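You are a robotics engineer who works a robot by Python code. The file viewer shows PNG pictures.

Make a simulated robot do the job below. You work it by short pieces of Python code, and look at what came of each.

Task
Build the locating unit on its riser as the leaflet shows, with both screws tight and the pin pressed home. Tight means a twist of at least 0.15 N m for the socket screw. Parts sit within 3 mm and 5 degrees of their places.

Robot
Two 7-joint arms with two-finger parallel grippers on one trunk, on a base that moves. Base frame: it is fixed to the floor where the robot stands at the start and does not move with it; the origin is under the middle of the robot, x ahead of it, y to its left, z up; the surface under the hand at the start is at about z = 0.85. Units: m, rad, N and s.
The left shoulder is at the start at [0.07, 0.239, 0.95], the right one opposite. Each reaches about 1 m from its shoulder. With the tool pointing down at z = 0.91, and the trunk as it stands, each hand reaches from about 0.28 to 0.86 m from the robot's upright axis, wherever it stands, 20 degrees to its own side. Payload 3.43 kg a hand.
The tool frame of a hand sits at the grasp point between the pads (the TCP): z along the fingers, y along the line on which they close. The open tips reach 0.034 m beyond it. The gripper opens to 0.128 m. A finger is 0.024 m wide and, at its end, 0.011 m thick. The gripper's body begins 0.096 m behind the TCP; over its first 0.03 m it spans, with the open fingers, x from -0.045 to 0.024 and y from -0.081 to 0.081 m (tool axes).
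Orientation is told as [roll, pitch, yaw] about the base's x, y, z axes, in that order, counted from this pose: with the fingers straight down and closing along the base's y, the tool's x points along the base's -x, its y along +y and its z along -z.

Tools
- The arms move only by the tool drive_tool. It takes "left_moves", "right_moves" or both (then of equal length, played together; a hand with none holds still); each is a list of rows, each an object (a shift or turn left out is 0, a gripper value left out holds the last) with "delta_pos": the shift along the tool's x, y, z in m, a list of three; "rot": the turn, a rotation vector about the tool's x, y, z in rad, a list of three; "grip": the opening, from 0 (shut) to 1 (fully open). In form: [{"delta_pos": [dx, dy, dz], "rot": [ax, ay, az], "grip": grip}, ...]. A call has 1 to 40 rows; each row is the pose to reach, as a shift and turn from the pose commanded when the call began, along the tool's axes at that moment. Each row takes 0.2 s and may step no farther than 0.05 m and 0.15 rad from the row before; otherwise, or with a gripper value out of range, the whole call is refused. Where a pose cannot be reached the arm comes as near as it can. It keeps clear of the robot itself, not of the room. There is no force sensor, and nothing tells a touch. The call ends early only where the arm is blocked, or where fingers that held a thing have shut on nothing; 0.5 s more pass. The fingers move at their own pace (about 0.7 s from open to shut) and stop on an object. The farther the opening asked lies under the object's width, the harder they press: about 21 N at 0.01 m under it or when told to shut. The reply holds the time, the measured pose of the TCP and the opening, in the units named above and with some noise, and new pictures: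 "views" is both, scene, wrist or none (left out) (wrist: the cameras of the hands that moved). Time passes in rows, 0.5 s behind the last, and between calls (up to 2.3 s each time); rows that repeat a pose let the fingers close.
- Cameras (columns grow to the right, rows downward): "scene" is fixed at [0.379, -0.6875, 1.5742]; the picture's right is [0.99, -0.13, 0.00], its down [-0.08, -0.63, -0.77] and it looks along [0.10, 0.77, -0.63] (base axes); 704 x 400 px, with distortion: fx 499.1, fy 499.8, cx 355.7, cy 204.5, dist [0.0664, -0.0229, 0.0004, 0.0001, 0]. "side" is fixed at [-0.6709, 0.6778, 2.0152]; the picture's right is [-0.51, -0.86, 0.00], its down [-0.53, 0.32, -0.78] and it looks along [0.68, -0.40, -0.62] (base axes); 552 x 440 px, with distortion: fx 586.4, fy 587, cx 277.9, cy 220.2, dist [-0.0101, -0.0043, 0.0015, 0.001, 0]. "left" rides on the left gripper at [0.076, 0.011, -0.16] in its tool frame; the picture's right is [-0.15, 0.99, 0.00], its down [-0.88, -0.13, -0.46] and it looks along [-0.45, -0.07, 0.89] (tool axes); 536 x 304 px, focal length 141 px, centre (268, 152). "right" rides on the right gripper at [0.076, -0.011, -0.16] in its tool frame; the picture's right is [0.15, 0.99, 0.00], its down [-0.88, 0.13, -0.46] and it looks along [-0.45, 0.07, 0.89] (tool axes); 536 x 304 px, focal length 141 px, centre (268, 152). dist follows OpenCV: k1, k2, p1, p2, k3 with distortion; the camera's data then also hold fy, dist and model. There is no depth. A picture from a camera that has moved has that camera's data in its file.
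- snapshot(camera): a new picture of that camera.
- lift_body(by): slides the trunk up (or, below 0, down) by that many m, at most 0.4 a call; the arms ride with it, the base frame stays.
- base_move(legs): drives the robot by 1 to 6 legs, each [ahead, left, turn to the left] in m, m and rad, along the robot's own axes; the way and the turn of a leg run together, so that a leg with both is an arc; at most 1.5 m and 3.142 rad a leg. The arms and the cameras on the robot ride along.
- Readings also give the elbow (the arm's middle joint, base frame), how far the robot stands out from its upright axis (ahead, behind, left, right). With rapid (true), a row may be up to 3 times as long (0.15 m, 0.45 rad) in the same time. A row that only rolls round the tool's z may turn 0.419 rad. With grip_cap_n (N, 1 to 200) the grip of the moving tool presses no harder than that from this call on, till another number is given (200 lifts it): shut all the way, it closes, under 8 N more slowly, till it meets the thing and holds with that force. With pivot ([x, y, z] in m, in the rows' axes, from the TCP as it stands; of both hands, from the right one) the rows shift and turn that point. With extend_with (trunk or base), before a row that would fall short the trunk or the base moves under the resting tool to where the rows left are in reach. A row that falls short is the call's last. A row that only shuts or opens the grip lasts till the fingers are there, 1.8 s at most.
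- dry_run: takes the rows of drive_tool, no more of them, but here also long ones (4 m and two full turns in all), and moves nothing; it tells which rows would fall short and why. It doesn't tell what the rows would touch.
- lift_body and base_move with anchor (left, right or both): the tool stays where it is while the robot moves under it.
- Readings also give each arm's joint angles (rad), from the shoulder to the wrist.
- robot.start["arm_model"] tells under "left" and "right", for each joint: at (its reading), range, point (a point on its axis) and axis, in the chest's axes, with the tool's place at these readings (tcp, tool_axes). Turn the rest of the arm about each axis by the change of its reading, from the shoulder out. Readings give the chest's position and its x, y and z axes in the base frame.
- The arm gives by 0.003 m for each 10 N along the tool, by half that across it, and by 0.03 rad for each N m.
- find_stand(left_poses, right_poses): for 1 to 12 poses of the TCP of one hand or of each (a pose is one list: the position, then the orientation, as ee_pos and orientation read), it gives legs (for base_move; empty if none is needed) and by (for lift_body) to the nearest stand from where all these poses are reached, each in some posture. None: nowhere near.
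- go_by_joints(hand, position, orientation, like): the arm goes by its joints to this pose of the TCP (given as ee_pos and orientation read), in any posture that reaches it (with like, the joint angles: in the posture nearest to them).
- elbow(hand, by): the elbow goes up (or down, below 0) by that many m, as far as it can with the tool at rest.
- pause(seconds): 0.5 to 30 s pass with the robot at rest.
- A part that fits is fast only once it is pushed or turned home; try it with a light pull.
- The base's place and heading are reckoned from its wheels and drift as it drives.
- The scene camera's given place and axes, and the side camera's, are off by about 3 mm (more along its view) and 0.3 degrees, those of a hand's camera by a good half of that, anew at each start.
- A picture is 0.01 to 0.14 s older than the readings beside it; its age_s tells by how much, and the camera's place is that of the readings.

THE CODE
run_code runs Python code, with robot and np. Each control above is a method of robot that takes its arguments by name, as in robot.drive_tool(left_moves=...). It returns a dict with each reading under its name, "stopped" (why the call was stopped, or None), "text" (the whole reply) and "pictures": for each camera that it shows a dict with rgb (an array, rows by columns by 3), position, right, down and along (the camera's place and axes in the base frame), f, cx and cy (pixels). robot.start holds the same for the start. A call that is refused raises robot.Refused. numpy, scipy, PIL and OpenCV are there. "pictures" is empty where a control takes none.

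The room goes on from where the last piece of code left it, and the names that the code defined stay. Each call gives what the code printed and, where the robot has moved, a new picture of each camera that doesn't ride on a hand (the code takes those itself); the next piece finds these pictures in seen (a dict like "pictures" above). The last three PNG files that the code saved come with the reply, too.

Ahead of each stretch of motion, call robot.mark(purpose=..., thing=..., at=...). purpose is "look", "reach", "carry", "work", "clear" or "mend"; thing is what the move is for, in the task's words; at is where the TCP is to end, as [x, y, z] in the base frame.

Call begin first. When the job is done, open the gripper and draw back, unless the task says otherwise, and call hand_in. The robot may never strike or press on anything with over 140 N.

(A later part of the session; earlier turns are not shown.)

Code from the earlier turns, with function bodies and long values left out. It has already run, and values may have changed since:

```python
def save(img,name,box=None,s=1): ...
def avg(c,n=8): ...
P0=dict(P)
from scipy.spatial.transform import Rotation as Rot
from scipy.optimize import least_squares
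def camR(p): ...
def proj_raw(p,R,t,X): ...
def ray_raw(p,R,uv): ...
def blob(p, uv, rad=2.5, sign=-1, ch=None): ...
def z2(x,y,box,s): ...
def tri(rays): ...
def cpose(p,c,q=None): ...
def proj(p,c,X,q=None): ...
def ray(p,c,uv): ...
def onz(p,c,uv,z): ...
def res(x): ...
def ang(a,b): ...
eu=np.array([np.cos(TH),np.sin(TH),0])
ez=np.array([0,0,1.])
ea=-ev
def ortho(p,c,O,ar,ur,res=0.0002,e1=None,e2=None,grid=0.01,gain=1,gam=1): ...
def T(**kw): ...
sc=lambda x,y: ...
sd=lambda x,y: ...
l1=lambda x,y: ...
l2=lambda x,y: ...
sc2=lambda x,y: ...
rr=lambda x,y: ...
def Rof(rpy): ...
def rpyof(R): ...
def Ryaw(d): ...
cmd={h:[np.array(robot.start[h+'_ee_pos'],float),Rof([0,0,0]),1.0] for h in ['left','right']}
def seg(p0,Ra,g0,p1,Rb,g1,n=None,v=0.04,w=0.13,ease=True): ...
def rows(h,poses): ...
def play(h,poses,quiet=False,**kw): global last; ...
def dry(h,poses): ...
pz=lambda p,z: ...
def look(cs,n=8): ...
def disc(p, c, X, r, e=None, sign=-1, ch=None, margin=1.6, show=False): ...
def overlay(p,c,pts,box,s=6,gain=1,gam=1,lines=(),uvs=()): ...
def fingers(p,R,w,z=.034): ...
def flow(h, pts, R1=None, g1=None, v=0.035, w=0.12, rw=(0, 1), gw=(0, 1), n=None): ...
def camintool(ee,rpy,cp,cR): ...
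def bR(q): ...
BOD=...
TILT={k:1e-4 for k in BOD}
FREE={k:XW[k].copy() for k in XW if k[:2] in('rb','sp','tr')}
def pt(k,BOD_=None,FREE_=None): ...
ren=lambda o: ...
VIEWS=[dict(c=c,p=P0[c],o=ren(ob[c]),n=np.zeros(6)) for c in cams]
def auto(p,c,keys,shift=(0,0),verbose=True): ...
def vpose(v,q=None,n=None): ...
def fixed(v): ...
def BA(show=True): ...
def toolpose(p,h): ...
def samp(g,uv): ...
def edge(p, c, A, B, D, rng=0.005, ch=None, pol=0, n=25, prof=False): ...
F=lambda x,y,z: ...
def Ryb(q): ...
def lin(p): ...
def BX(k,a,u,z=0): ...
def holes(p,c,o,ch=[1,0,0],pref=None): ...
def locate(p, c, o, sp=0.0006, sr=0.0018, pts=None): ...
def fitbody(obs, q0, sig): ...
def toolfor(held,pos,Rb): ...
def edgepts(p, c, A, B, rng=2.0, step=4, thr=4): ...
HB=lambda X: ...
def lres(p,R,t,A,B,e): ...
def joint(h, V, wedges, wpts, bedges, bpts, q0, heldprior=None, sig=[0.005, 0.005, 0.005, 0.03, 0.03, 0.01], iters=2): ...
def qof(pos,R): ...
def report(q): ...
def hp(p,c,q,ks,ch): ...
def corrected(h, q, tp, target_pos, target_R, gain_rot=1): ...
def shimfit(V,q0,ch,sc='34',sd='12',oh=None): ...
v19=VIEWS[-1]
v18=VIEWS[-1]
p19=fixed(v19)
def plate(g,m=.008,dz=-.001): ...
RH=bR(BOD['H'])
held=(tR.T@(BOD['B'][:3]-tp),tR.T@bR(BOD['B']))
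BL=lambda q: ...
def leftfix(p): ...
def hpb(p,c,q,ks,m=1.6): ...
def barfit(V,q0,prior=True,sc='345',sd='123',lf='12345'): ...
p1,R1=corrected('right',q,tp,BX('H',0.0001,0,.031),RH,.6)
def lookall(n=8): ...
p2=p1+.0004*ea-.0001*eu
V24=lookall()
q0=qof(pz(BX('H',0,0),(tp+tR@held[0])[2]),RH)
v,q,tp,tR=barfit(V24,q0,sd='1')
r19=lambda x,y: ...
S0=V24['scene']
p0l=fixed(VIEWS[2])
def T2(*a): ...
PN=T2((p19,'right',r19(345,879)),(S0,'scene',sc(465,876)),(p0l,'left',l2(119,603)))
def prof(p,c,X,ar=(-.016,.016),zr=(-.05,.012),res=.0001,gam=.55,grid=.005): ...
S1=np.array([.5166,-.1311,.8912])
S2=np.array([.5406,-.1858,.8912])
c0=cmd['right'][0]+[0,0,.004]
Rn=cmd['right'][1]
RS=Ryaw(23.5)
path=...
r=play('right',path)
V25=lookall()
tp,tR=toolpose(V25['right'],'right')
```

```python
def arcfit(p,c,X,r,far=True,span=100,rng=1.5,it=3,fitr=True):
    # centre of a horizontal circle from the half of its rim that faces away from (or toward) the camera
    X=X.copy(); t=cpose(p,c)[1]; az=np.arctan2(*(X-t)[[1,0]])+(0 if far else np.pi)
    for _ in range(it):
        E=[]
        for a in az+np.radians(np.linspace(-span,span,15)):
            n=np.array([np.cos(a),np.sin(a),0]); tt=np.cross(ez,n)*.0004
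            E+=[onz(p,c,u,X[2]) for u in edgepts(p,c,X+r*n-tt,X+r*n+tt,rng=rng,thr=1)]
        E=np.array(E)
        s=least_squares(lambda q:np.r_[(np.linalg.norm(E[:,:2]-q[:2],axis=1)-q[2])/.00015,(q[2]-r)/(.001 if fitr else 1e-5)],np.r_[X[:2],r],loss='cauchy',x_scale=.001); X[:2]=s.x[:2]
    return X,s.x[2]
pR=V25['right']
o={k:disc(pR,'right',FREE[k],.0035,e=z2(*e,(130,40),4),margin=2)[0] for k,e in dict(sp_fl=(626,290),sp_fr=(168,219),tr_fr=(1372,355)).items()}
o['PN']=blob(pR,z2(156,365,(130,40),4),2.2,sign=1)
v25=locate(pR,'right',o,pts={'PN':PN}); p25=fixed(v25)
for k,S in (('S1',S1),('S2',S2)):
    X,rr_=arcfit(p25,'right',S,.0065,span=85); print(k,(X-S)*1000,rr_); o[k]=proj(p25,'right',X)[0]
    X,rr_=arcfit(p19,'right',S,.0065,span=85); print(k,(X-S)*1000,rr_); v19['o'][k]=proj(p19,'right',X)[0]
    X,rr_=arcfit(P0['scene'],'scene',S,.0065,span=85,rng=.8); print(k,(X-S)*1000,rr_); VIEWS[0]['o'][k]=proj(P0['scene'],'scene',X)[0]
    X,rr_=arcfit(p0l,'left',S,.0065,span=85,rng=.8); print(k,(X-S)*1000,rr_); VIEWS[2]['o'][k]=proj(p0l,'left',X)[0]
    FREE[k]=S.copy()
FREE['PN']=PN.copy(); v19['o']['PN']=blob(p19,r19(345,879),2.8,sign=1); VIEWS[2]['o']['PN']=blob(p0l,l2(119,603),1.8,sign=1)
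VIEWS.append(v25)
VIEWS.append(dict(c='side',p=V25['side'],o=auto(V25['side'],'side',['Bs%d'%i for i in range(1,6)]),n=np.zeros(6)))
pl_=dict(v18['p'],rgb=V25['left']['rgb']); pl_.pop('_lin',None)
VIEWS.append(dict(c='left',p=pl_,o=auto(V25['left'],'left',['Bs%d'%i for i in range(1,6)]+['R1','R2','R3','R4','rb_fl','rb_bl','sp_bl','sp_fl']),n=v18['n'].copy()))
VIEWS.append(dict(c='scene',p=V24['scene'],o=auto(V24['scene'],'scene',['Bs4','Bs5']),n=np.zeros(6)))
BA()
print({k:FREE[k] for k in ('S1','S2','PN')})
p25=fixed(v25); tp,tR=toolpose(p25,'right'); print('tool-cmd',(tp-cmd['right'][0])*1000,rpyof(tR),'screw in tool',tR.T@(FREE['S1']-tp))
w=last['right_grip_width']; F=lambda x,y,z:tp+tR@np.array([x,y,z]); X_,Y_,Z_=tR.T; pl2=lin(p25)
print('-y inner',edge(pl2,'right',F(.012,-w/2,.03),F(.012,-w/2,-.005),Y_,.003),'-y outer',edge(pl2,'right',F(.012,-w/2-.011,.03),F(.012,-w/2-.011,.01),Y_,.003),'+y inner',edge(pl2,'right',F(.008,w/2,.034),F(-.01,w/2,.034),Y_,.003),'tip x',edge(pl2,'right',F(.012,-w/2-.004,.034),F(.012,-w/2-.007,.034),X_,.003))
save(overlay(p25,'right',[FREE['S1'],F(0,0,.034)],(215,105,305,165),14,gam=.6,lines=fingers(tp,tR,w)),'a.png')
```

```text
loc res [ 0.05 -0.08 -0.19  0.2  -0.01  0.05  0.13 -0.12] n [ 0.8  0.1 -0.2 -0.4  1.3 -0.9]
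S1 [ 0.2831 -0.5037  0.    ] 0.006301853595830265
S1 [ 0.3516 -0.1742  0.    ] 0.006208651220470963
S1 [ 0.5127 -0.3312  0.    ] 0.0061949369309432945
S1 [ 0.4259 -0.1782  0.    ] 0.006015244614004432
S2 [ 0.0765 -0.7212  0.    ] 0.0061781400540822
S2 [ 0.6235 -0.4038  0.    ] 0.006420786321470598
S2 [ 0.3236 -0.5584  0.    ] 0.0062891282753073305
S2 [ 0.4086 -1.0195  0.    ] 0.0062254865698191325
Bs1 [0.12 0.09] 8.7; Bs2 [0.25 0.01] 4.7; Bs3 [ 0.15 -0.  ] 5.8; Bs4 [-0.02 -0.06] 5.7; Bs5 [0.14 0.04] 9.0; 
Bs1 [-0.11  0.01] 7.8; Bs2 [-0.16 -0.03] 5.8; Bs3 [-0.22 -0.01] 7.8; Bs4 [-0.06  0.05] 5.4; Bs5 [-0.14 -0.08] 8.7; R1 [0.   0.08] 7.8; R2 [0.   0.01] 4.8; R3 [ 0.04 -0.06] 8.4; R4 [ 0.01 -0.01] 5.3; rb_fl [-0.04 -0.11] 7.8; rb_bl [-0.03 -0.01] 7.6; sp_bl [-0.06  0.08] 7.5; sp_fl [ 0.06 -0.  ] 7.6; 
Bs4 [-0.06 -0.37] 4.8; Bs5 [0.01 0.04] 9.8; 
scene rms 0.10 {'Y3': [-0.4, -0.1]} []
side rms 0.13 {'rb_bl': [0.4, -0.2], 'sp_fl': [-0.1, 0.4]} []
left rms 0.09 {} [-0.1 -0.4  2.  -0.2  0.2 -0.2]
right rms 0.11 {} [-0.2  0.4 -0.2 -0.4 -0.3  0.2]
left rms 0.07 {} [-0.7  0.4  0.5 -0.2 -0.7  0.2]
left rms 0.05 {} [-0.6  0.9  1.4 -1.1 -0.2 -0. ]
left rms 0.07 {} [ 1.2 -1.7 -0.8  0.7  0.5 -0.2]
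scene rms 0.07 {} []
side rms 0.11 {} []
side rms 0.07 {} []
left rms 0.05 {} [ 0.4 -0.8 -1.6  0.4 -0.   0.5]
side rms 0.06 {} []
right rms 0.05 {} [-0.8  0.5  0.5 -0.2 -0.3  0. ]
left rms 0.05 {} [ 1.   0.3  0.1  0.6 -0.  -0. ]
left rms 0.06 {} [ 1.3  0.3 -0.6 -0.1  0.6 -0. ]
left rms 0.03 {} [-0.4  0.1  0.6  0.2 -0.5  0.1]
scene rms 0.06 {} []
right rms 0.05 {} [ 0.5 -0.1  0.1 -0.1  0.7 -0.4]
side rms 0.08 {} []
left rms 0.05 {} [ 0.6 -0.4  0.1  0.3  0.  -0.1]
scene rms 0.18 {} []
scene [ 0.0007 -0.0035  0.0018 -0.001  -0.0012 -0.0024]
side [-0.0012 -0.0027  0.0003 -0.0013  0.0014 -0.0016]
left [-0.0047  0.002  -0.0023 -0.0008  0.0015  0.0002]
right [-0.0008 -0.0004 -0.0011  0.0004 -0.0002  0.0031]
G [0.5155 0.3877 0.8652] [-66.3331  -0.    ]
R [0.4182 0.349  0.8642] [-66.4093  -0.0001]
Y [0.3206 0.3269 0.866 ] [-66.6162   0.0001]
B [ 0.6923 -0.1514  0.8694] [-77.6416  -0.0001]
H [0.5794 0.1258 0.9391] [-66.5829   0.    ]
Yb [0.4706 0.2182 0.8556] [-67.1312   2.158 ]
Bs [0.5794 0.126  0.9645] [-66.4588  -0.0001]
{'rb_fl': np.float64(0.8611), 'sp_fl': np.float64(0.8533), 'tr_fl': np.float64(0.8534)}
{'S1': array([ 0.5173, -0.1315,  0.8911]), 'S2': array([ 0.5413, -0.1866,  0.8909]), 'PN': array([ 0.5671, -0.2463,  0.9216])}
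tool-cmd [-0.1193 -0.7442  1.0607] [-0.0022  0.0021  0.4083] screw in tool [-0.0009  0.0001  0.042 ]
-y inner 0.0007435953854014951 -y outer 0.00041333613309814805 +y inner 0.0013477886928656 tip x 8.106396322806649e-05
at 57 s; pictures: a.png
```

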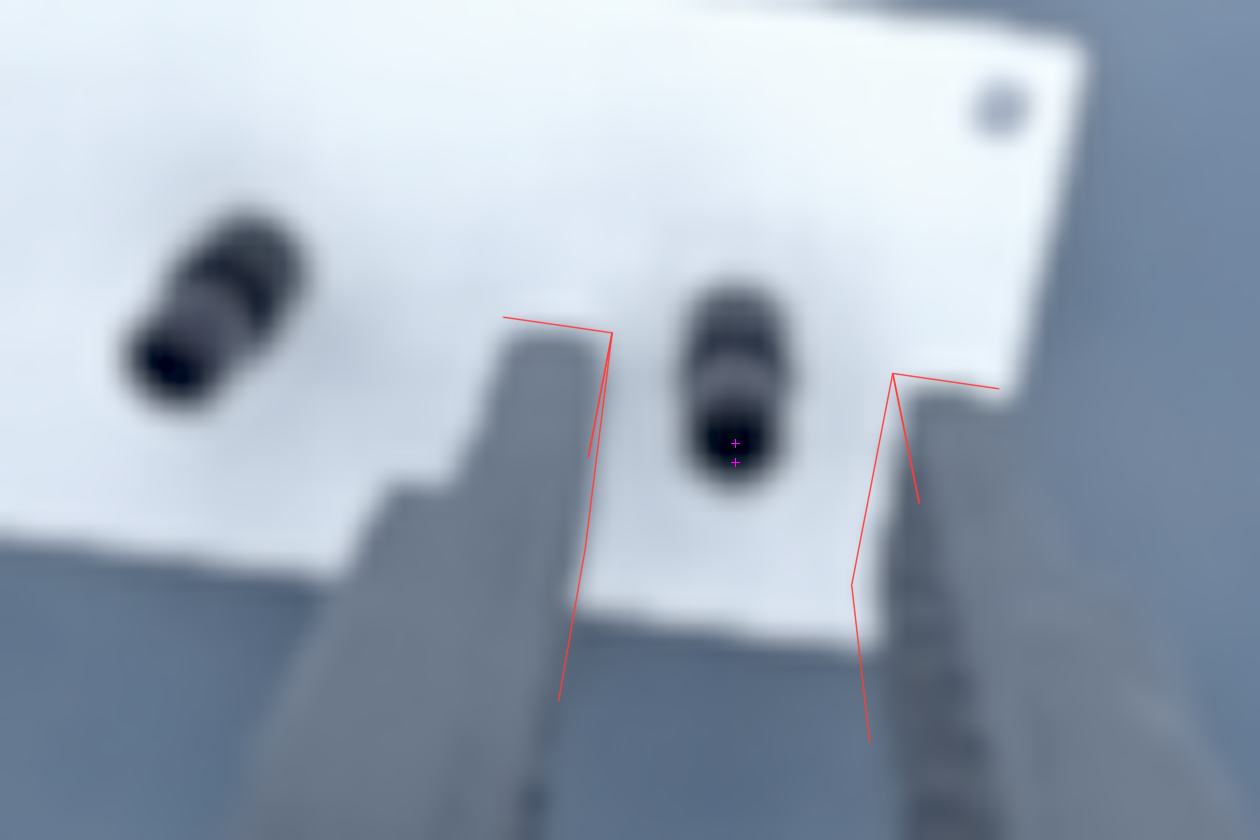

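```python
RH=bR(BOD['H']); GC=np.array([.0001,.0009,0])
d=tR.T@(FREE['S1']-tp)-GC-[0,0,.0242]; g=cmd['right'][0]+tR@d
r=play('right',[(g+[0,0,.012],RS,.22),(g+[0,0,.004],RS,.19),(g,RS,.16),(g,RS,.10),(g,RS,0)])
V26=look(['right','side'])
robot.mark(purpose='carry',thing='first socket screw',at=pz(pt('Bs1'),1.002).tolist())
RT=Ryaw(45); hov=pz(pt('Bs1'),.9645+.007+.038+.0242)
path=flow('right',[pz(g,.942),pz(g+(hov-g)*.1,.985),pz(g+(hov-g)*.5,hov[2]+.008),hov],RT,v=.032,rw=(.15,1))
path=[(g+[0,0,.003],RS,0)]+path
dry('right',path); print([np.round((p[0]-g)*1000,1) for p in path[:5]])
r=play('right',path); print(r['text'].split('\n')[11])
V27=lookall(); tp,tR=toolpose(V27['right'],'right')
ax=[tp+tR@(GC+[0,0,z]) for z in (.0242,.0322,.0622)]
save(np.hstack([overlay(V26['right'],'right',[],(235,100,300,165),11,gam=.6),overlay(V27['right'],'right',ax,(235,100,300,165),11,gam=.6)]),'a.png')
save(np.hstack([overlay(V27['scene'],'scene',ax,(378,140,453,230),8,gam=.7),overlay(V27['left'],'left',ax,(30,100,150,190),8,gam=.7)]),'b.png')
```

```text
cmd [ 0.5178 -0.1315  0.9142] [0.     0.     0.4102] | ee [0.5166, -0.1315, 0.9152] [-0.003, 0.008, 0.408] w 0.0118 q [2.14, 0.576, -1.758, 1.908, -1.082, 1.55, -2.271] t 59.3
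every row is in reach
[array([0., 0., 3.]), array([0. , 0. , 9.7]), array([ 0. ,  0. , 24.8]), array([ 1.1,  4.5, 43.7]), array([ 4.3, 18. , 62.5])]
cmd [0.5794 0.126  1.0337] [0.     0.     0.7854] | ee [0.5792, 0.1249, 1.0345] [0.001, 0.01, 0.782] w 0.0118 q [2.164, -0.103, -1.625, 1.009, -1.002, 1.787, -2.765] t 63.0
right joints allow a turn about the tool's z of: [4.014, -0.175]
loc res [ 0.01  0.01 -0.02  0.06 -0.02 -0.06 -0.02 -0.04 -0.03  0.15  0.21 -0.06  0.04 -0.08 -0.06  0.04] n [-0.4  0.5  0.6  0.2  0.3 -0.1]
at 63 s; pictures: scene, side, a.png, b.png
```

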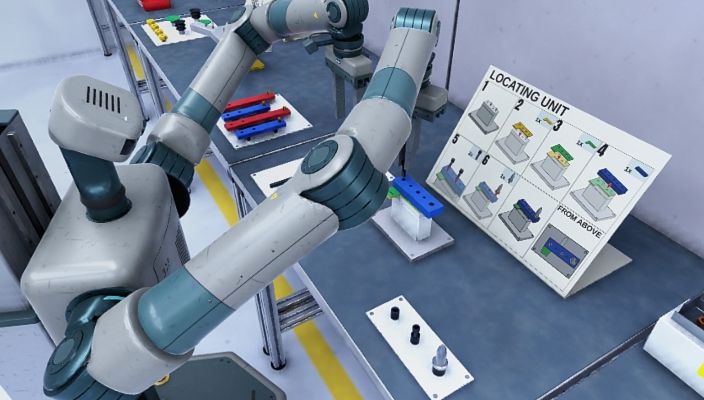

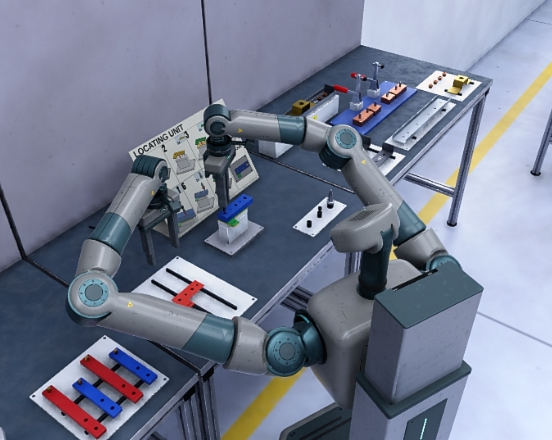

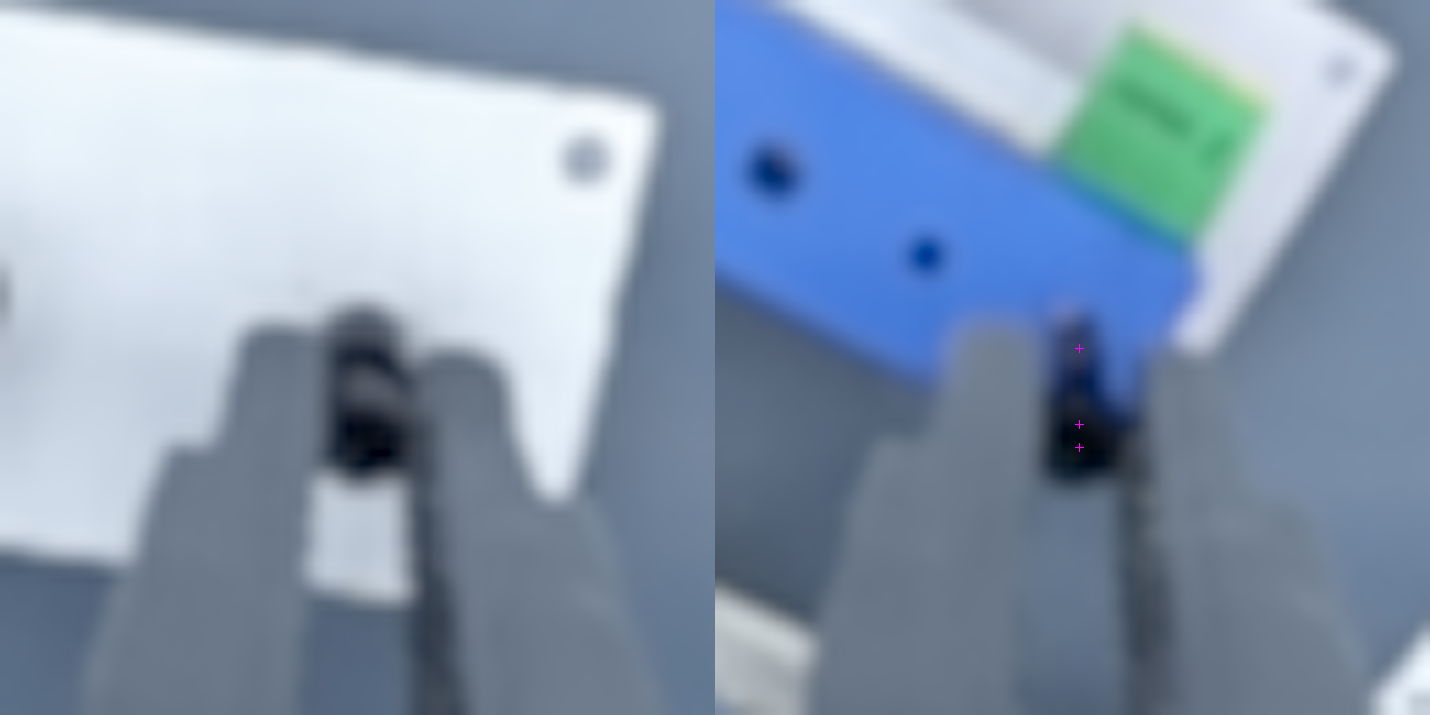

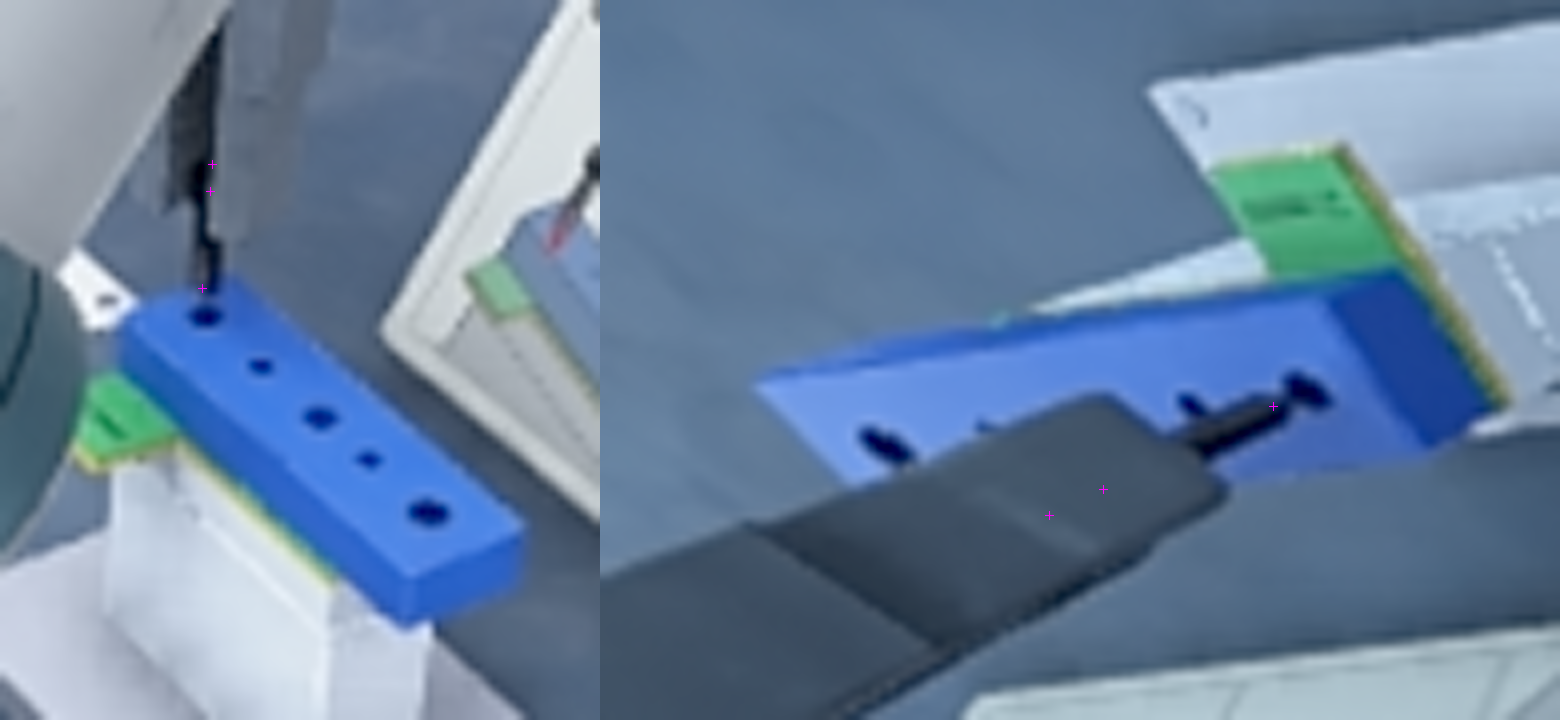

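```python
def shank(V,X,zs,rad=.004,cs=('scene','left'),dz=.0015):
    out=[]
    for c in cs:
        p=V[c]; t=cpose(p,c)[1]; e1=np.cross(X-t,ez); e1/=np.linalg.norm(e1); pl=lin(p)
        for z in (zs[c] if isinstance(zs,dict) else zs):
            A=X+(z-dz)*ez;B=X+(z+dz)*ez
            a=edge(pl,c,A-rad*e1,B-rad*e1,e1,.0035,ch=[0,0,1],pol=-1); b=edge(pl,c,A+rad*e1,B+rad*e1,e1,.0035,ch=[0,0,1],pol=1)
            print(c,z,'off %.2f dia %.2f'%((a+b)*500,(2*rad+b-a)*1000),'dir(a,u)',np.round(e1@RH,2)[:2]); out.append((c,z,e1,(a+b)/2))
    return out
def rloc(V,keys,extra=()):
    p=V['right']; o={}
    for it in range(2):
        pp=p if it==0 else fixed(v)
        for k in keys:
            o[k]=disc(pp,'right',pt(k),.0035 if k in FREE else {'2':.0033,'4':.0033,'5':.005}.get(k[-1],.0045),ch=None if k in FREE else [0,0,1],margin=2.2)[0]
        if it==0:
            import io,contextlib
            with contextlib.redirect_stdout(io.StringIO()): v=locate(p,'right',o)
        else: v=locate(p,'right',o)
    tp,tR=toolpose(fixed(v),'right'); print('tool-cmd',np.round((tp-cmd['right'][0])*1000,2),'tilt',np.round(rpyof(tR)[:2]*1000,1)); return v,tp,tR
Hh=pt('Bs1')
v27,tp,tR=rloc(V27,['Bs2','Bs3','Bs4','Bs5','rb_fl','tr_fr']); V27['right']=fixed(v27)
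for z in (.028,.062): print('axis',(tp+tR@(GC+[0,0,z])-Hh)@RH*1000)
sh=shank(V27,Hh,{'scene':[.008,.011,.014,.017],'left':[.009,.012,.015,.018],'right':[.01,.015]},cs=('scene','left','right'))
save(np.hstack([prof(V27[c],c,Hh,zr=(-.01,.055),gam=.7) for c in ('scene','left','right','side')]),'a.png')
```

```text
loc res [ 0.22 -0.99 -0.03 -0.25 -0.15  0.35  0.    1.05 -0.79 -1.91  3.64  1.26] n [  3.8   5.8 -38.8   0.3   1.1   1.4]
tool-cmd [2.33 0.85 2.09] tilt [ 8.4 12.7]
axis [-0.7786  1.6772 43.2748]
axis [-0.9073  1.1774  9.2787]
scene 0.008 off 0.51 dia 6.97 dir(a,u) [0.61 0.8 ]
scene 0.011 off -0.44 dia 9.12 dir(a,u) [0.61 0.8 ]
scene 0.014 off -0.40 dia 9.08 dir(a,u) [0.61 0.8 ]
scene 0.017 off -0.29 dia 8.74 dir(a,u) [0.61 0.8 ]
left 0.009 off -0.35 dia 7.98 dir(a,u) [ 0.25 -0.97]
left 0.012 off -0.31 dia 8.08 dir(a,u) [ 0.25 -0.97]
left 0.015 off -0.40 dia 7.85 dir(a,u) [ 0.25 -0.97]
left 0.018 off 1.36 dia 11.42 dir(a,u) [ 0.25 -0.97]
right 0.01 off -0.06 dia 7.60 dir(a,u) [0.87 0.49]
right 0.015 off -0.11 dia 7.74 dir(a,u) [0.87 0.49]
at 63 s; pictures: a.png
```

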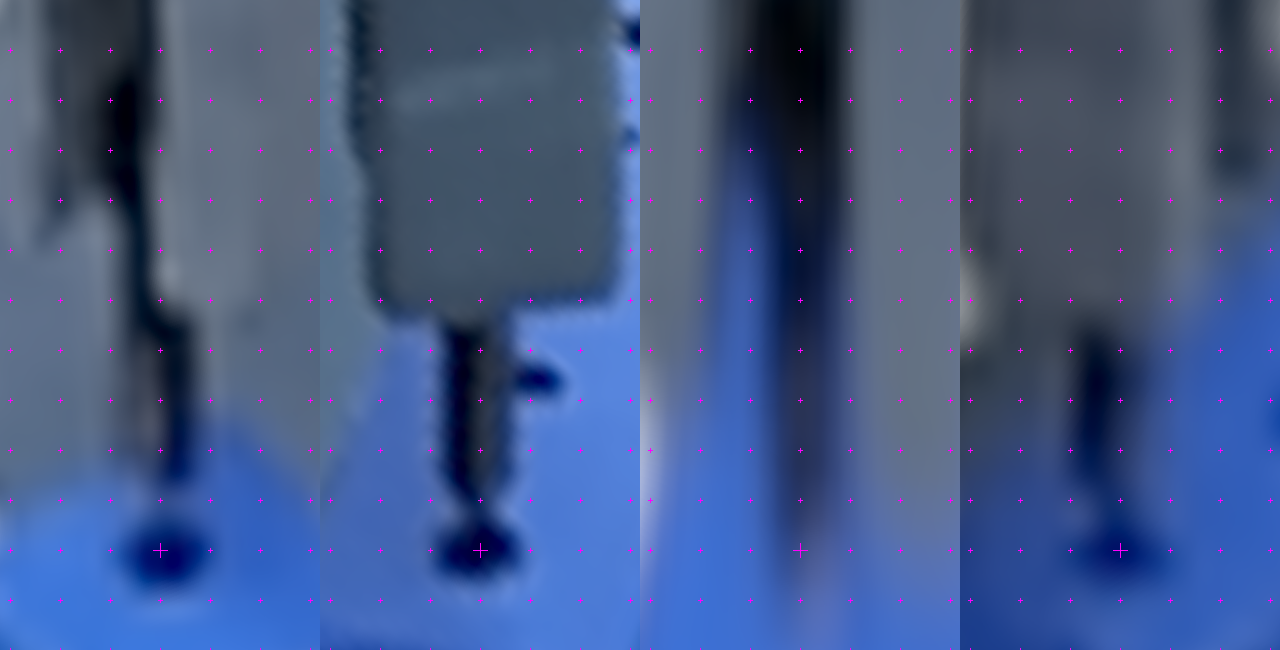

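```python
p=v27['p']
save(overlay(p,'right',[pt('Bs%d'%i) for i in range(1,6)]+list(FREE.values()),(100,20,450,200),4,gam=.8,lines=[BL(BOD['Bs'])],uvs=v27['o'].values()),'a.png')
print({k:v27['o'][k]-proj(p,'right',pt(k))[0] for k in v27['o']}, rpyof(toolpose(p,'right')[1]))
```

```text
{'Bs2': array([0.0329, 0.7325]), 'Bs3': array([0.1071, 0.585 ]), 'Bs4': array([0.0975, 0.4821]), 'Bs5': array([-0.1805,  0.4366]), 'rb_fl': array([0.3943, 0.4265]), 'tr_fr': array([-5.2656, -6.7516])} [0.0017 0.0111 0.7795]
at 63 s; pictures: a.png
```

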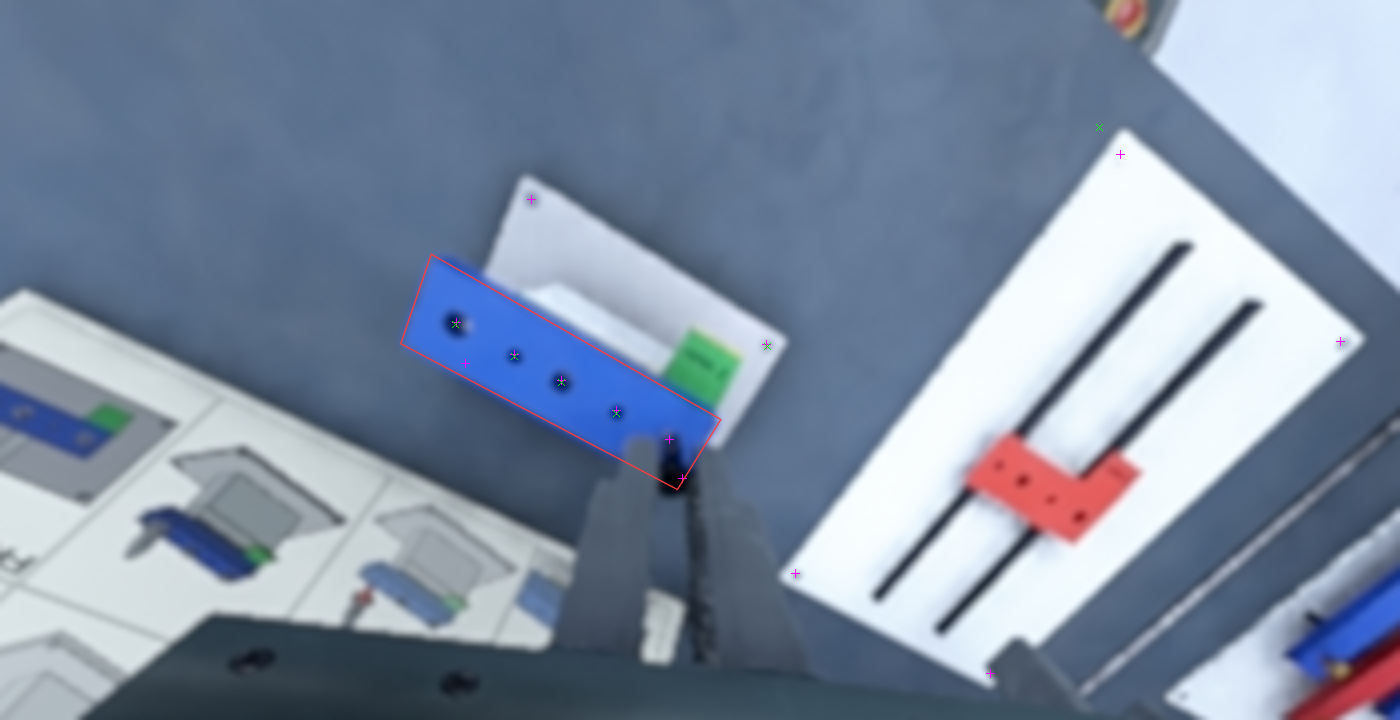

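```python
import io,contextlib
def rloc(V,keys=('Bs1','Bs2','Bs3','Bs4','Bs5','rb_fl','rb_fr','rb_bl','rb_br','tr_br'),skip=(),w=.013):
    p=V.get('right_raw',V['right']); V['right_raw']=p; pp=p
    tp,tR=toolpose(p,'right'); t=cpose(p,'right')[1]
    def vis(X):
        uv=proj(p,'right',X)[0]
        if not(8<uv[0]<528 and 8<uv[1]<172+(uv[0]-150)*.09): return False
        s=np.linspace(0,1,200)[:,None]; W=t+(X-t)*s; Q=(W-tp)@tR-GC
        if ((np.abs(Q[:,0])<.018)&(Q[:,2]<.036)&(np.abs(Q[:,1])<w/2+np.where(Q[:,2]>0,.018,.027))&(np.abs(Q[:,1])>w/2-.007)).any(): return False
        Q=HB(W)
        if X[2]<.9 and ((Q[:,0]>-.02)&(Q[:,0]<.116)&(np.abs(Q[:,1])<.024)&(Q[:,2]<.025)&(Q[:,2]>0)|(Q[:,0]>-.02)&(Q[:,0]<.088)&(np.abs(Q[:,1])<.024)&(Q[:,2]<0)|(Q[:,0]>-.02)&(Q[:,0]<.022)&(Q[:,1]>-.048)&(Q[:,1]<0)&(np.abs(Q[:,2])<.006)).any(): return False
        return True
    ks=[k for k in keys if k not in skip and vis(pt(k))]
    for it in range(2):
        o={k:disc(pp,'right',pt(k),.0035 if k in FREE else {'2':.0033,'4':.0033,'5':.005}.get(k[-1],.0045),ch=None if k in FREE else [-1,0,1],margin=2.2)[0] for k in ks}
        d={k:o[k]-proj(pp,'right',pt(k))[0] for k in o}; md=np.median(list(d.values()),0)
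        o={k:o[k] for k in o if np.abs(d[k]-md).max()<(1 if it==0 else .45)}
        buf=io.StringIO()
        with contextlib.redirect_stdout(buf): v=locate(p,'right',o)
        pp=fixed(v)
    V['right']=pp; V['v']=v; tp,tR=toolpose(pp,'right')
    print(list(o),'max res %.2f'%max(np.abs(o[k]-proj(pp,'right',pt(k))[0]).max() for k in o),'tool-cmd',np.round((tp-cmd['right'][0])*1000,2),'tilt',np.round(tR[:2,2]*1000,1)); return v,tp,tR
V27['right']=v27['p']
v27,tp,tR=rloc(V27,skip=['Bs1'])
for z in (.028,.062): print('axis',(tp+tR@(GC+[0,0,z])-Hh)@RH*1000)
sh=shank(V27,Hh,{'right':[.01,.015]},cs=('right',))
print('hole in scene',(onz(V27['scene'],'scene',disc(V27['scene'],'scene',pt('Bs3'),.0045,ch=[0,0,1])[0],Hh[2])-pt('Bs3'))@RH*1000,(onz(V27['scene'],'scene',disc(V27['scene'],'scene',Hh,.0045,ch=[0,0,1],margin=1)[0],Hh[2])-Hh)@RH*1000)
for a in (4.0,5.0,5.6):
    print(robot.dry_run(right_moves=[dict(delta_pos=[0,0,.032])]+[dict(delta_pos=[0,0,.032],rot=[0,0,x]) for x in np.linspace(0,a,15)[1:]])['text'])
```

```text
['Bs2', 'Bs3', 'Bs4', 'Bs5', 'rb_fl', 'rb_fr'] max res 0.26 tool-cmd [ 0.56  0.22 -0.34] tilt [-8. -7.]
axis [-0.6913 -0.0981 40.8395]
axis [-0.5802 -0.4425  6.8414]
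right 0.01 off -0.62 dia 7.99 dir(a,u) [0.87 0.5 ]
right 0.015 off -0.55 dia 8.12 dir(a,u) [0.87 0.5 ]
hole in scene [ 0.5886  0.0691 -0.0001] [-0.0368  1.0552 -0.    ]
every row is in reach
every row is in reach
every row is in reach
at 63 s; pictures: scene, side
```

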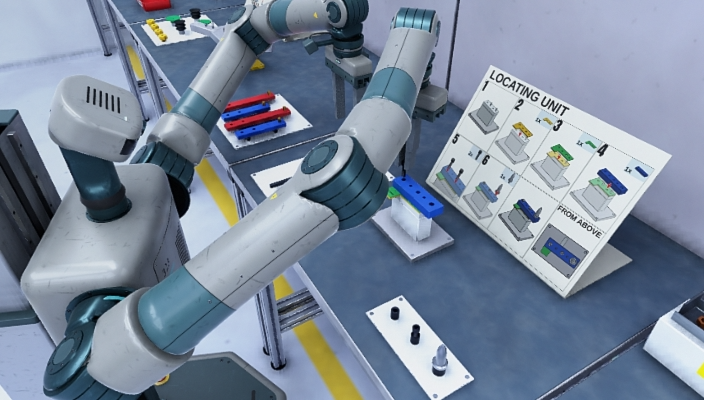

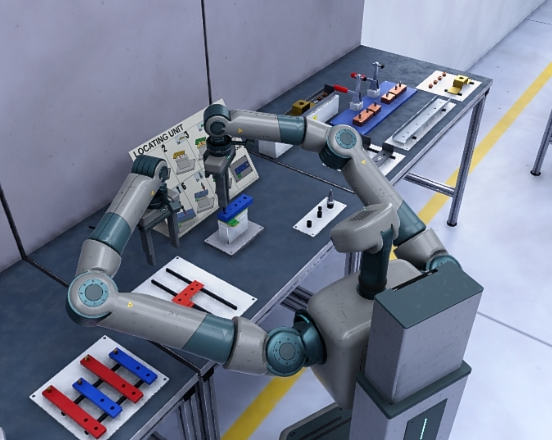

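```python
h0=cmd['right'][0]+.0007*ea-.0001*eu
r=play('right',[(h0-[0,0,dz],RT,0) for dz in (.002,.005,.008,.011)])
lag=(r['right_ee_pos'][2]+toolpose(r['pictures']['right'],'right')[0][2])/2-cmd['right'][0][2]; print('lag',lag)
if lag<.0018:
    r=play('right',[(h0-[0,0,dz],RT,0) for dz in (.015,.020,.024,.027,.030,.032,.034)])
V28=lookall(); v,tp,tR=rloc(V28,skip=['Bs1'])
for z in (.0242,.0622): print('axis',(tp+tR@(GC+[0,0,z])-Hh)@RH*1000)
def show(V,name='b.png'):
    save(np.vstack([np.hstack([overlay(V['scene'],'scene',[],(378,145,453,225),8,gam=.7),overlay(V['left'],'left',[],(40,105,160,185),8,gam=.7)]),np.hstack([overlay(V['side'],'side',[],(195,175,270,235),8,gam=.7),overlay(V['right'],'right',[],(208,105,328,165),8,gam=.6)])]),name)
show(V28); print(r['text'].split('\n')[11])
```

```text
cmd [0.5796 0.1253 1.0227] [0.     0.     0.7854] | ee [0.5789, 0.125, 1.0238] [0.003, 0.01, 0.782] w 0.0118 q [2.152, -0.093, -1.627, 1.042, -1.009, 1.768, -2.749] t 64.1
lag 0.000796124092443673
cmd [0.5796 0.1253 0.9997] [0.     0.     0.7854] | ee [0.5799, 0.1251, 1.0014] [0.001, 0.01, 0.782] w 0.0118 q [2.126, -0.079, -1.634, 1.096, -1.026, 1.731, -2.723] t 65.6
loc res [ 0.02 -0.03 -0.02  0.04  0.01  0.01  0.04 -0.02 -0.02  0.12 -0.   -0.11 -0.01 -0.03 -0.    0.02] n [-0.2  0.1 -0.1 -0.   0.2  0.1]
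['Bs3', 'Bs4', 'Bs5', 'rb_fl', 'rb_fr'] max res 0.09 tool-cmd [0.46 0.59 1.39] tilt [-6.7 -5.6]
axis [-0.4    -0.063  12.3666]
axis [ -0.3067  -0.3826 -25.632 ]
right joints allow a turn about the tool's z of: [4.014, -0.349]
at 66 s; pictures: scene, side, b.png
```

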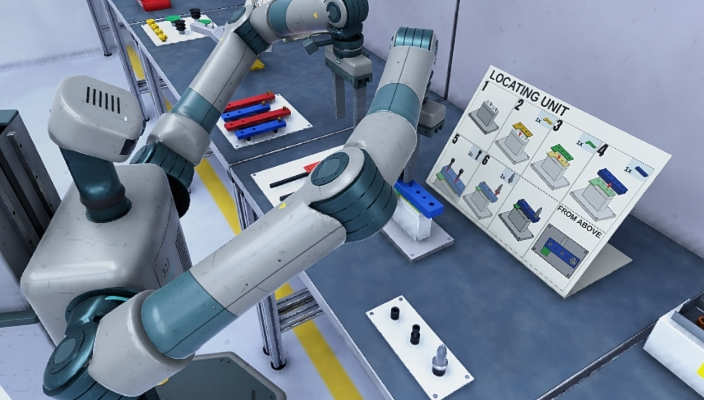

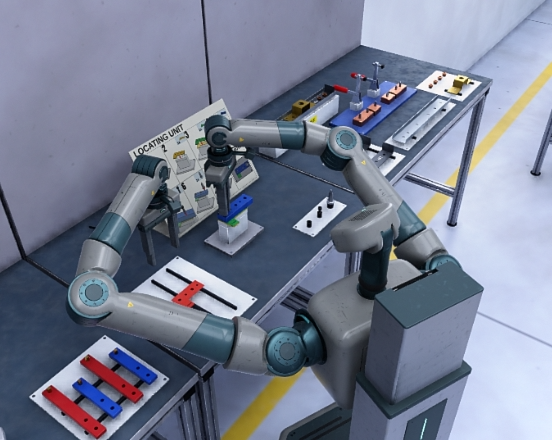

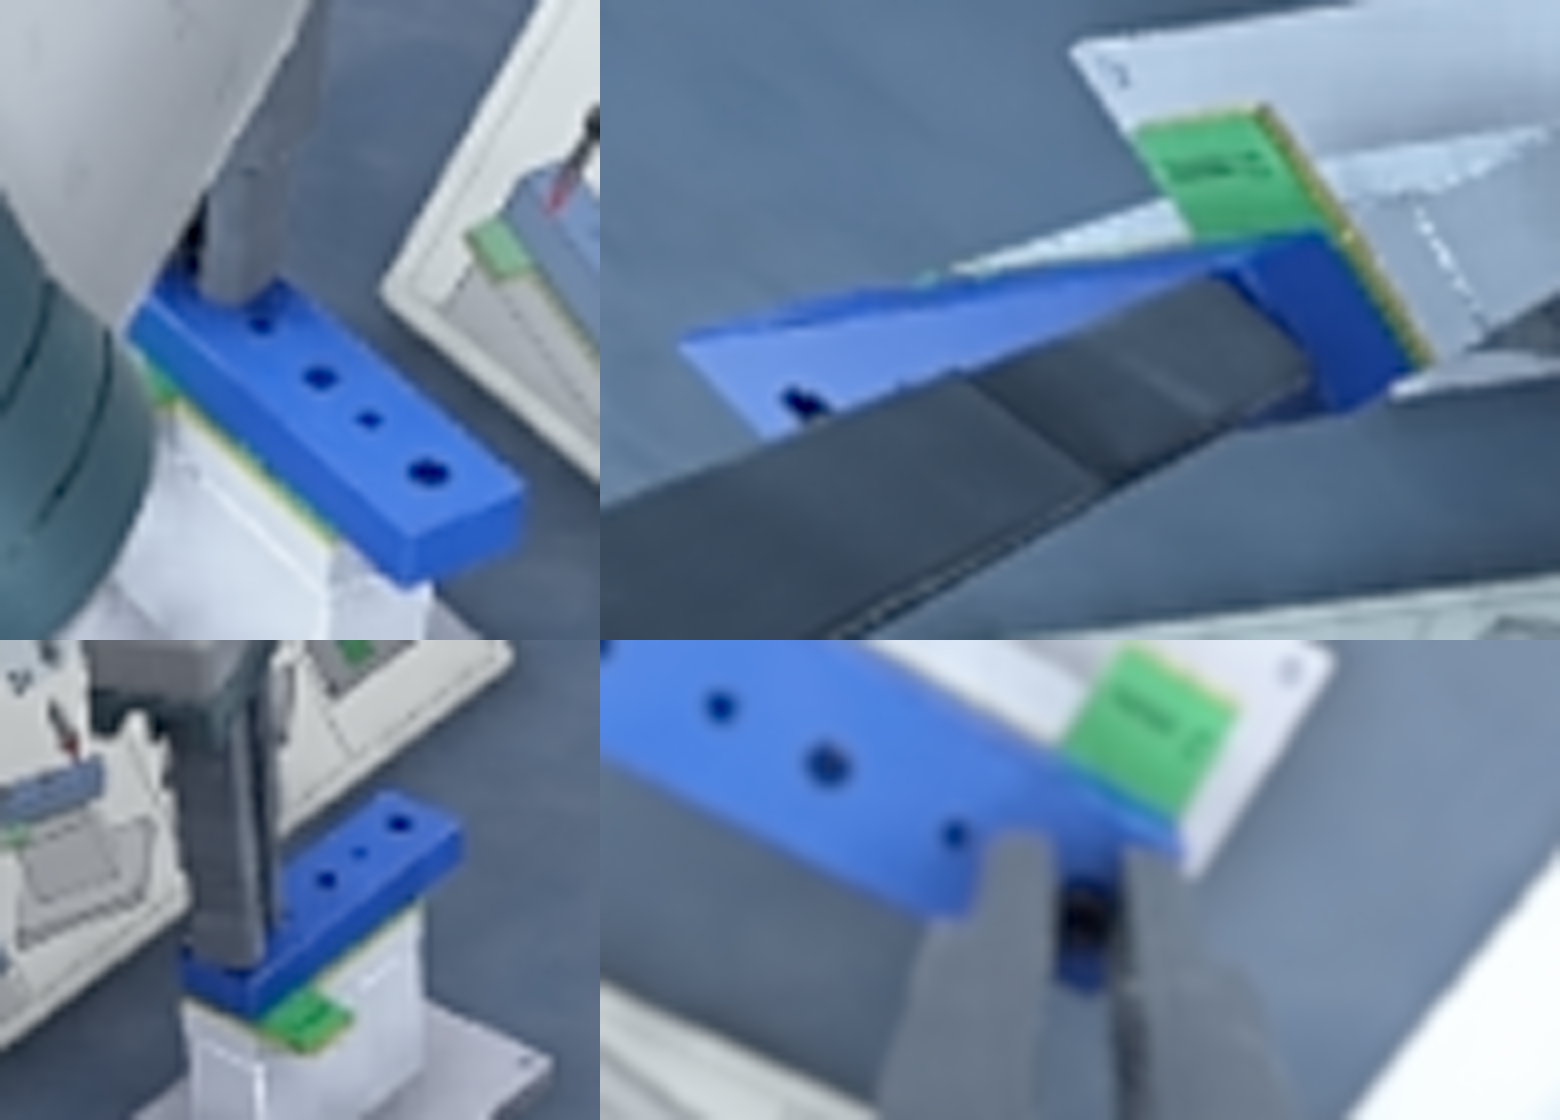

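```python
def raw_play(rws,**kw):
    global last
    r=robot.drive_tool(right_moves=rws,views='wrist',**kw); last=r
    p,R,g=cmd['right']; e=rws[-1]
    cmd['right']=[p+R@np.array(e['delta_pos']),R@Rot.from_rotvec(e['rot']).as_matrix(),e['grip']]
    if r['stopped']: print('STOPPED',r['text'])
    print('cmd',cmd['right'][0],'ee',r['right_ee_pos'],r['right_orientation'],'yaw lag %.4f'%((r['right_orientation'][2]-rpyof(cmd['right'][1])[2]+np.pi)%(2*np.pi)-np.pi),'w',r['right_grip_width'],'q',r['right_joint angles'],'t',r['clock'])
    return r
def row(d,a,g): return dict(delta_pos=[float(x) for x in d],rot=[0,0,float(a)],grip=float(g))
def turnrows(a0,a1,d0,d1,g,step=.4):
    n=int(np.ceil(abs(a1-a0)/step))+1; w=np.ones(n); w[0]=w[-1]=.5; t=np.cumsum(w)/w.sum()
    return [row(np.array(d0)+(np.array(d1)-np.array(d0))*x,a0+(a1-a0)*x,g) for x in t]
robot.mark(purpose='work',thing='first socket screw',at=cmd['right'][0].tolist())
lat=cmd['right'][1].T@(.0003*ea)
rws=turnrows(0,5.4,[0,0,0],lat+[0,0,.0012],0,step=.3)
print(robot.dry_run(right_moves=rws)['text'])
r=raw_play(rws)
V29=lookall(); v,tp,tR=rloc(V29,skip=['Bs1'])
for z in (.0242,): print('axis',(tp+tR@(GC+[0,0,z])-Hh)@RH*1000)
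show(V29); print(r['text'].split('\n')[11])
```

```text
every row is in reach
cmd [0.5797 0.125  0.9985] ee [0.5805, 0.1254, 1.0002] [0.003, -0.001, 1.67] yaw lag 0.0014 w 0.0117 q [2.393, -0.162, -2.147, 1.107, -0.534, 1.473, 2.428] t 70.0
loc res [ 0.03 -0.04 -0.02  0.05  0.01  0.01  0.   -0.02  0.    0.09  0.   -0.08  0.01 -0.01 -0.02  0.  ] n [-0.3  0.2 -0.  -0.   0.3  0.2]
['Bs3', 'Bs4', 'Bs5', 'rb_br'] max res 0.24 tool-cmd [0.26 1.21 2.15] tilt [-0.7 -3.9]
axis [-0.1058 -0.3219 11.9261]
right joints allow a turn about the tool's z of: [0.698, -5.76]
at 70 s; pictures: scene, side, b.png
```

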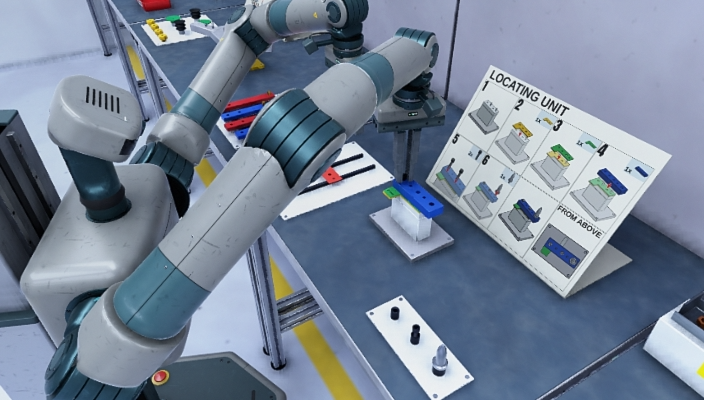

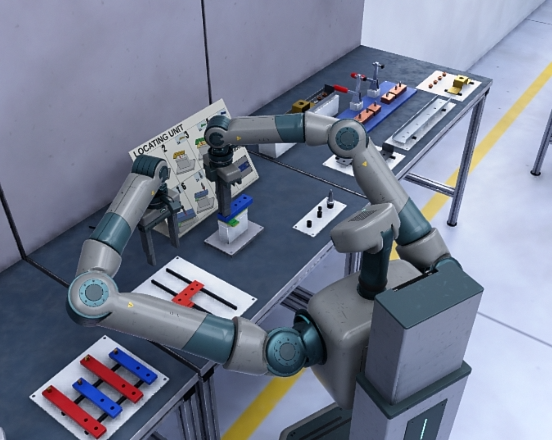

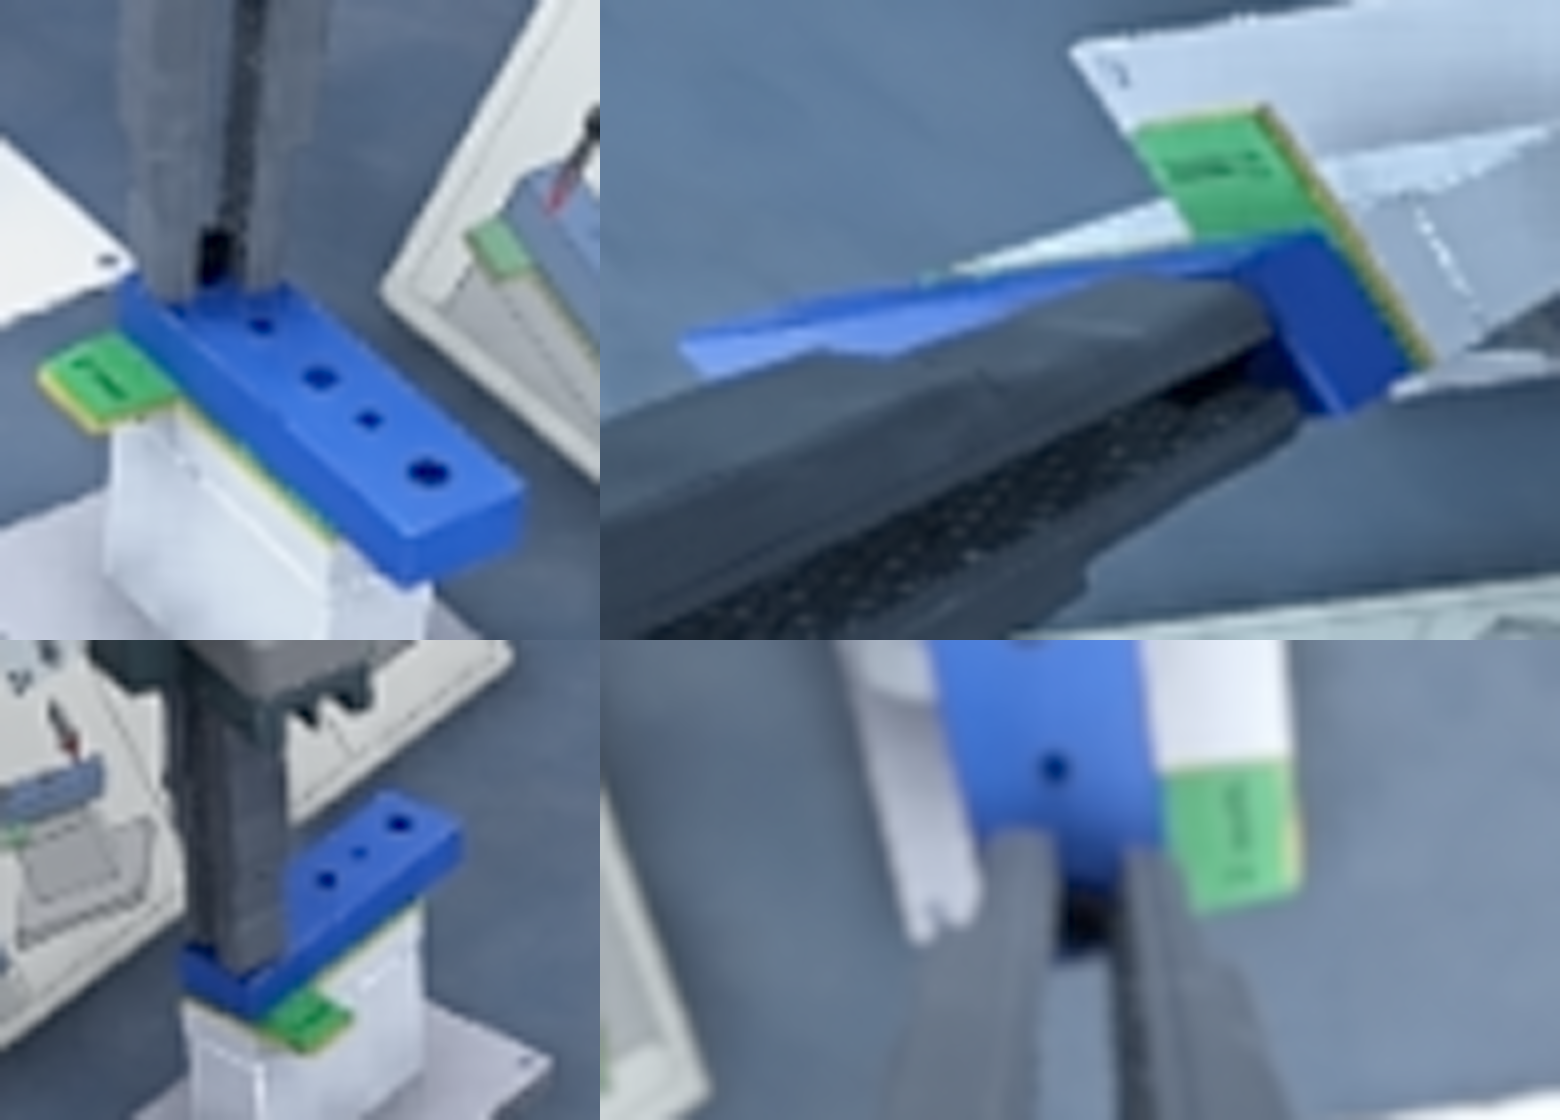

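```python
r=raw_play([row([0,0,-.001],0,.19)])
V30=lookall(); v,tp,tR=rloc(V30,skip=['Bs1'],w=.024)
def headh(V,X,h0,cs=('scene','left'),r=.0063):
    out=[]
    for c in cs:
        p=V[c]; t=cpose(p,c)[1]; e1=np.cross(X-t,ez); e1/=np.linalg.norm(e1); far=np.cross(ez,e1); far*=np.sign(far@(X-t))
        A=X+h0*ez+r*far
        out.append(round(1000*(h0+edge(lin(p),c,A-.0012*e1,A+.0012*e1,ez,.005,pol=1)),2).item())
    return out
print(headh(V30,Hh,.011,('scene','left','right')))
show(V30); save(np.hstack([prof(V30[c],c,Hh,zr=(-.015,.035),gam=.55) for c in ('scene','left','right','side')]),'a.png')
```

```text
cmd [0.5797 0.125  0.9995] ee [0.5807, 0.1248, 0.998] [0.003, 0.001, 1.668] yaw lag -0.0006 w 0.0237 q [2.393, -0.161, -2.149, 1.11, -0.534, 1.471, 2.429] t 70.5
loc res [-0.02 -0.01  0.04 -0.04  0.02 -0.01 -0.03  0.04  0.02  0.09 -0.01 -0.04 -0.04 -0.13  0.02  0.08] n [-0.1 -0.2 -0.1  0.2 -0.1 -0.1]
['Bs3', 'Bs4', 'Bs5', 'rb_fr', 'rb_br'] max res 0.36 tool-cmd [ 0.66  0.03 -0.68] tilt [-1.8 -0.5]
[11.32, 10.89, 13.7]
at 71 s; pictures: scene, side, b.png, a.png
```

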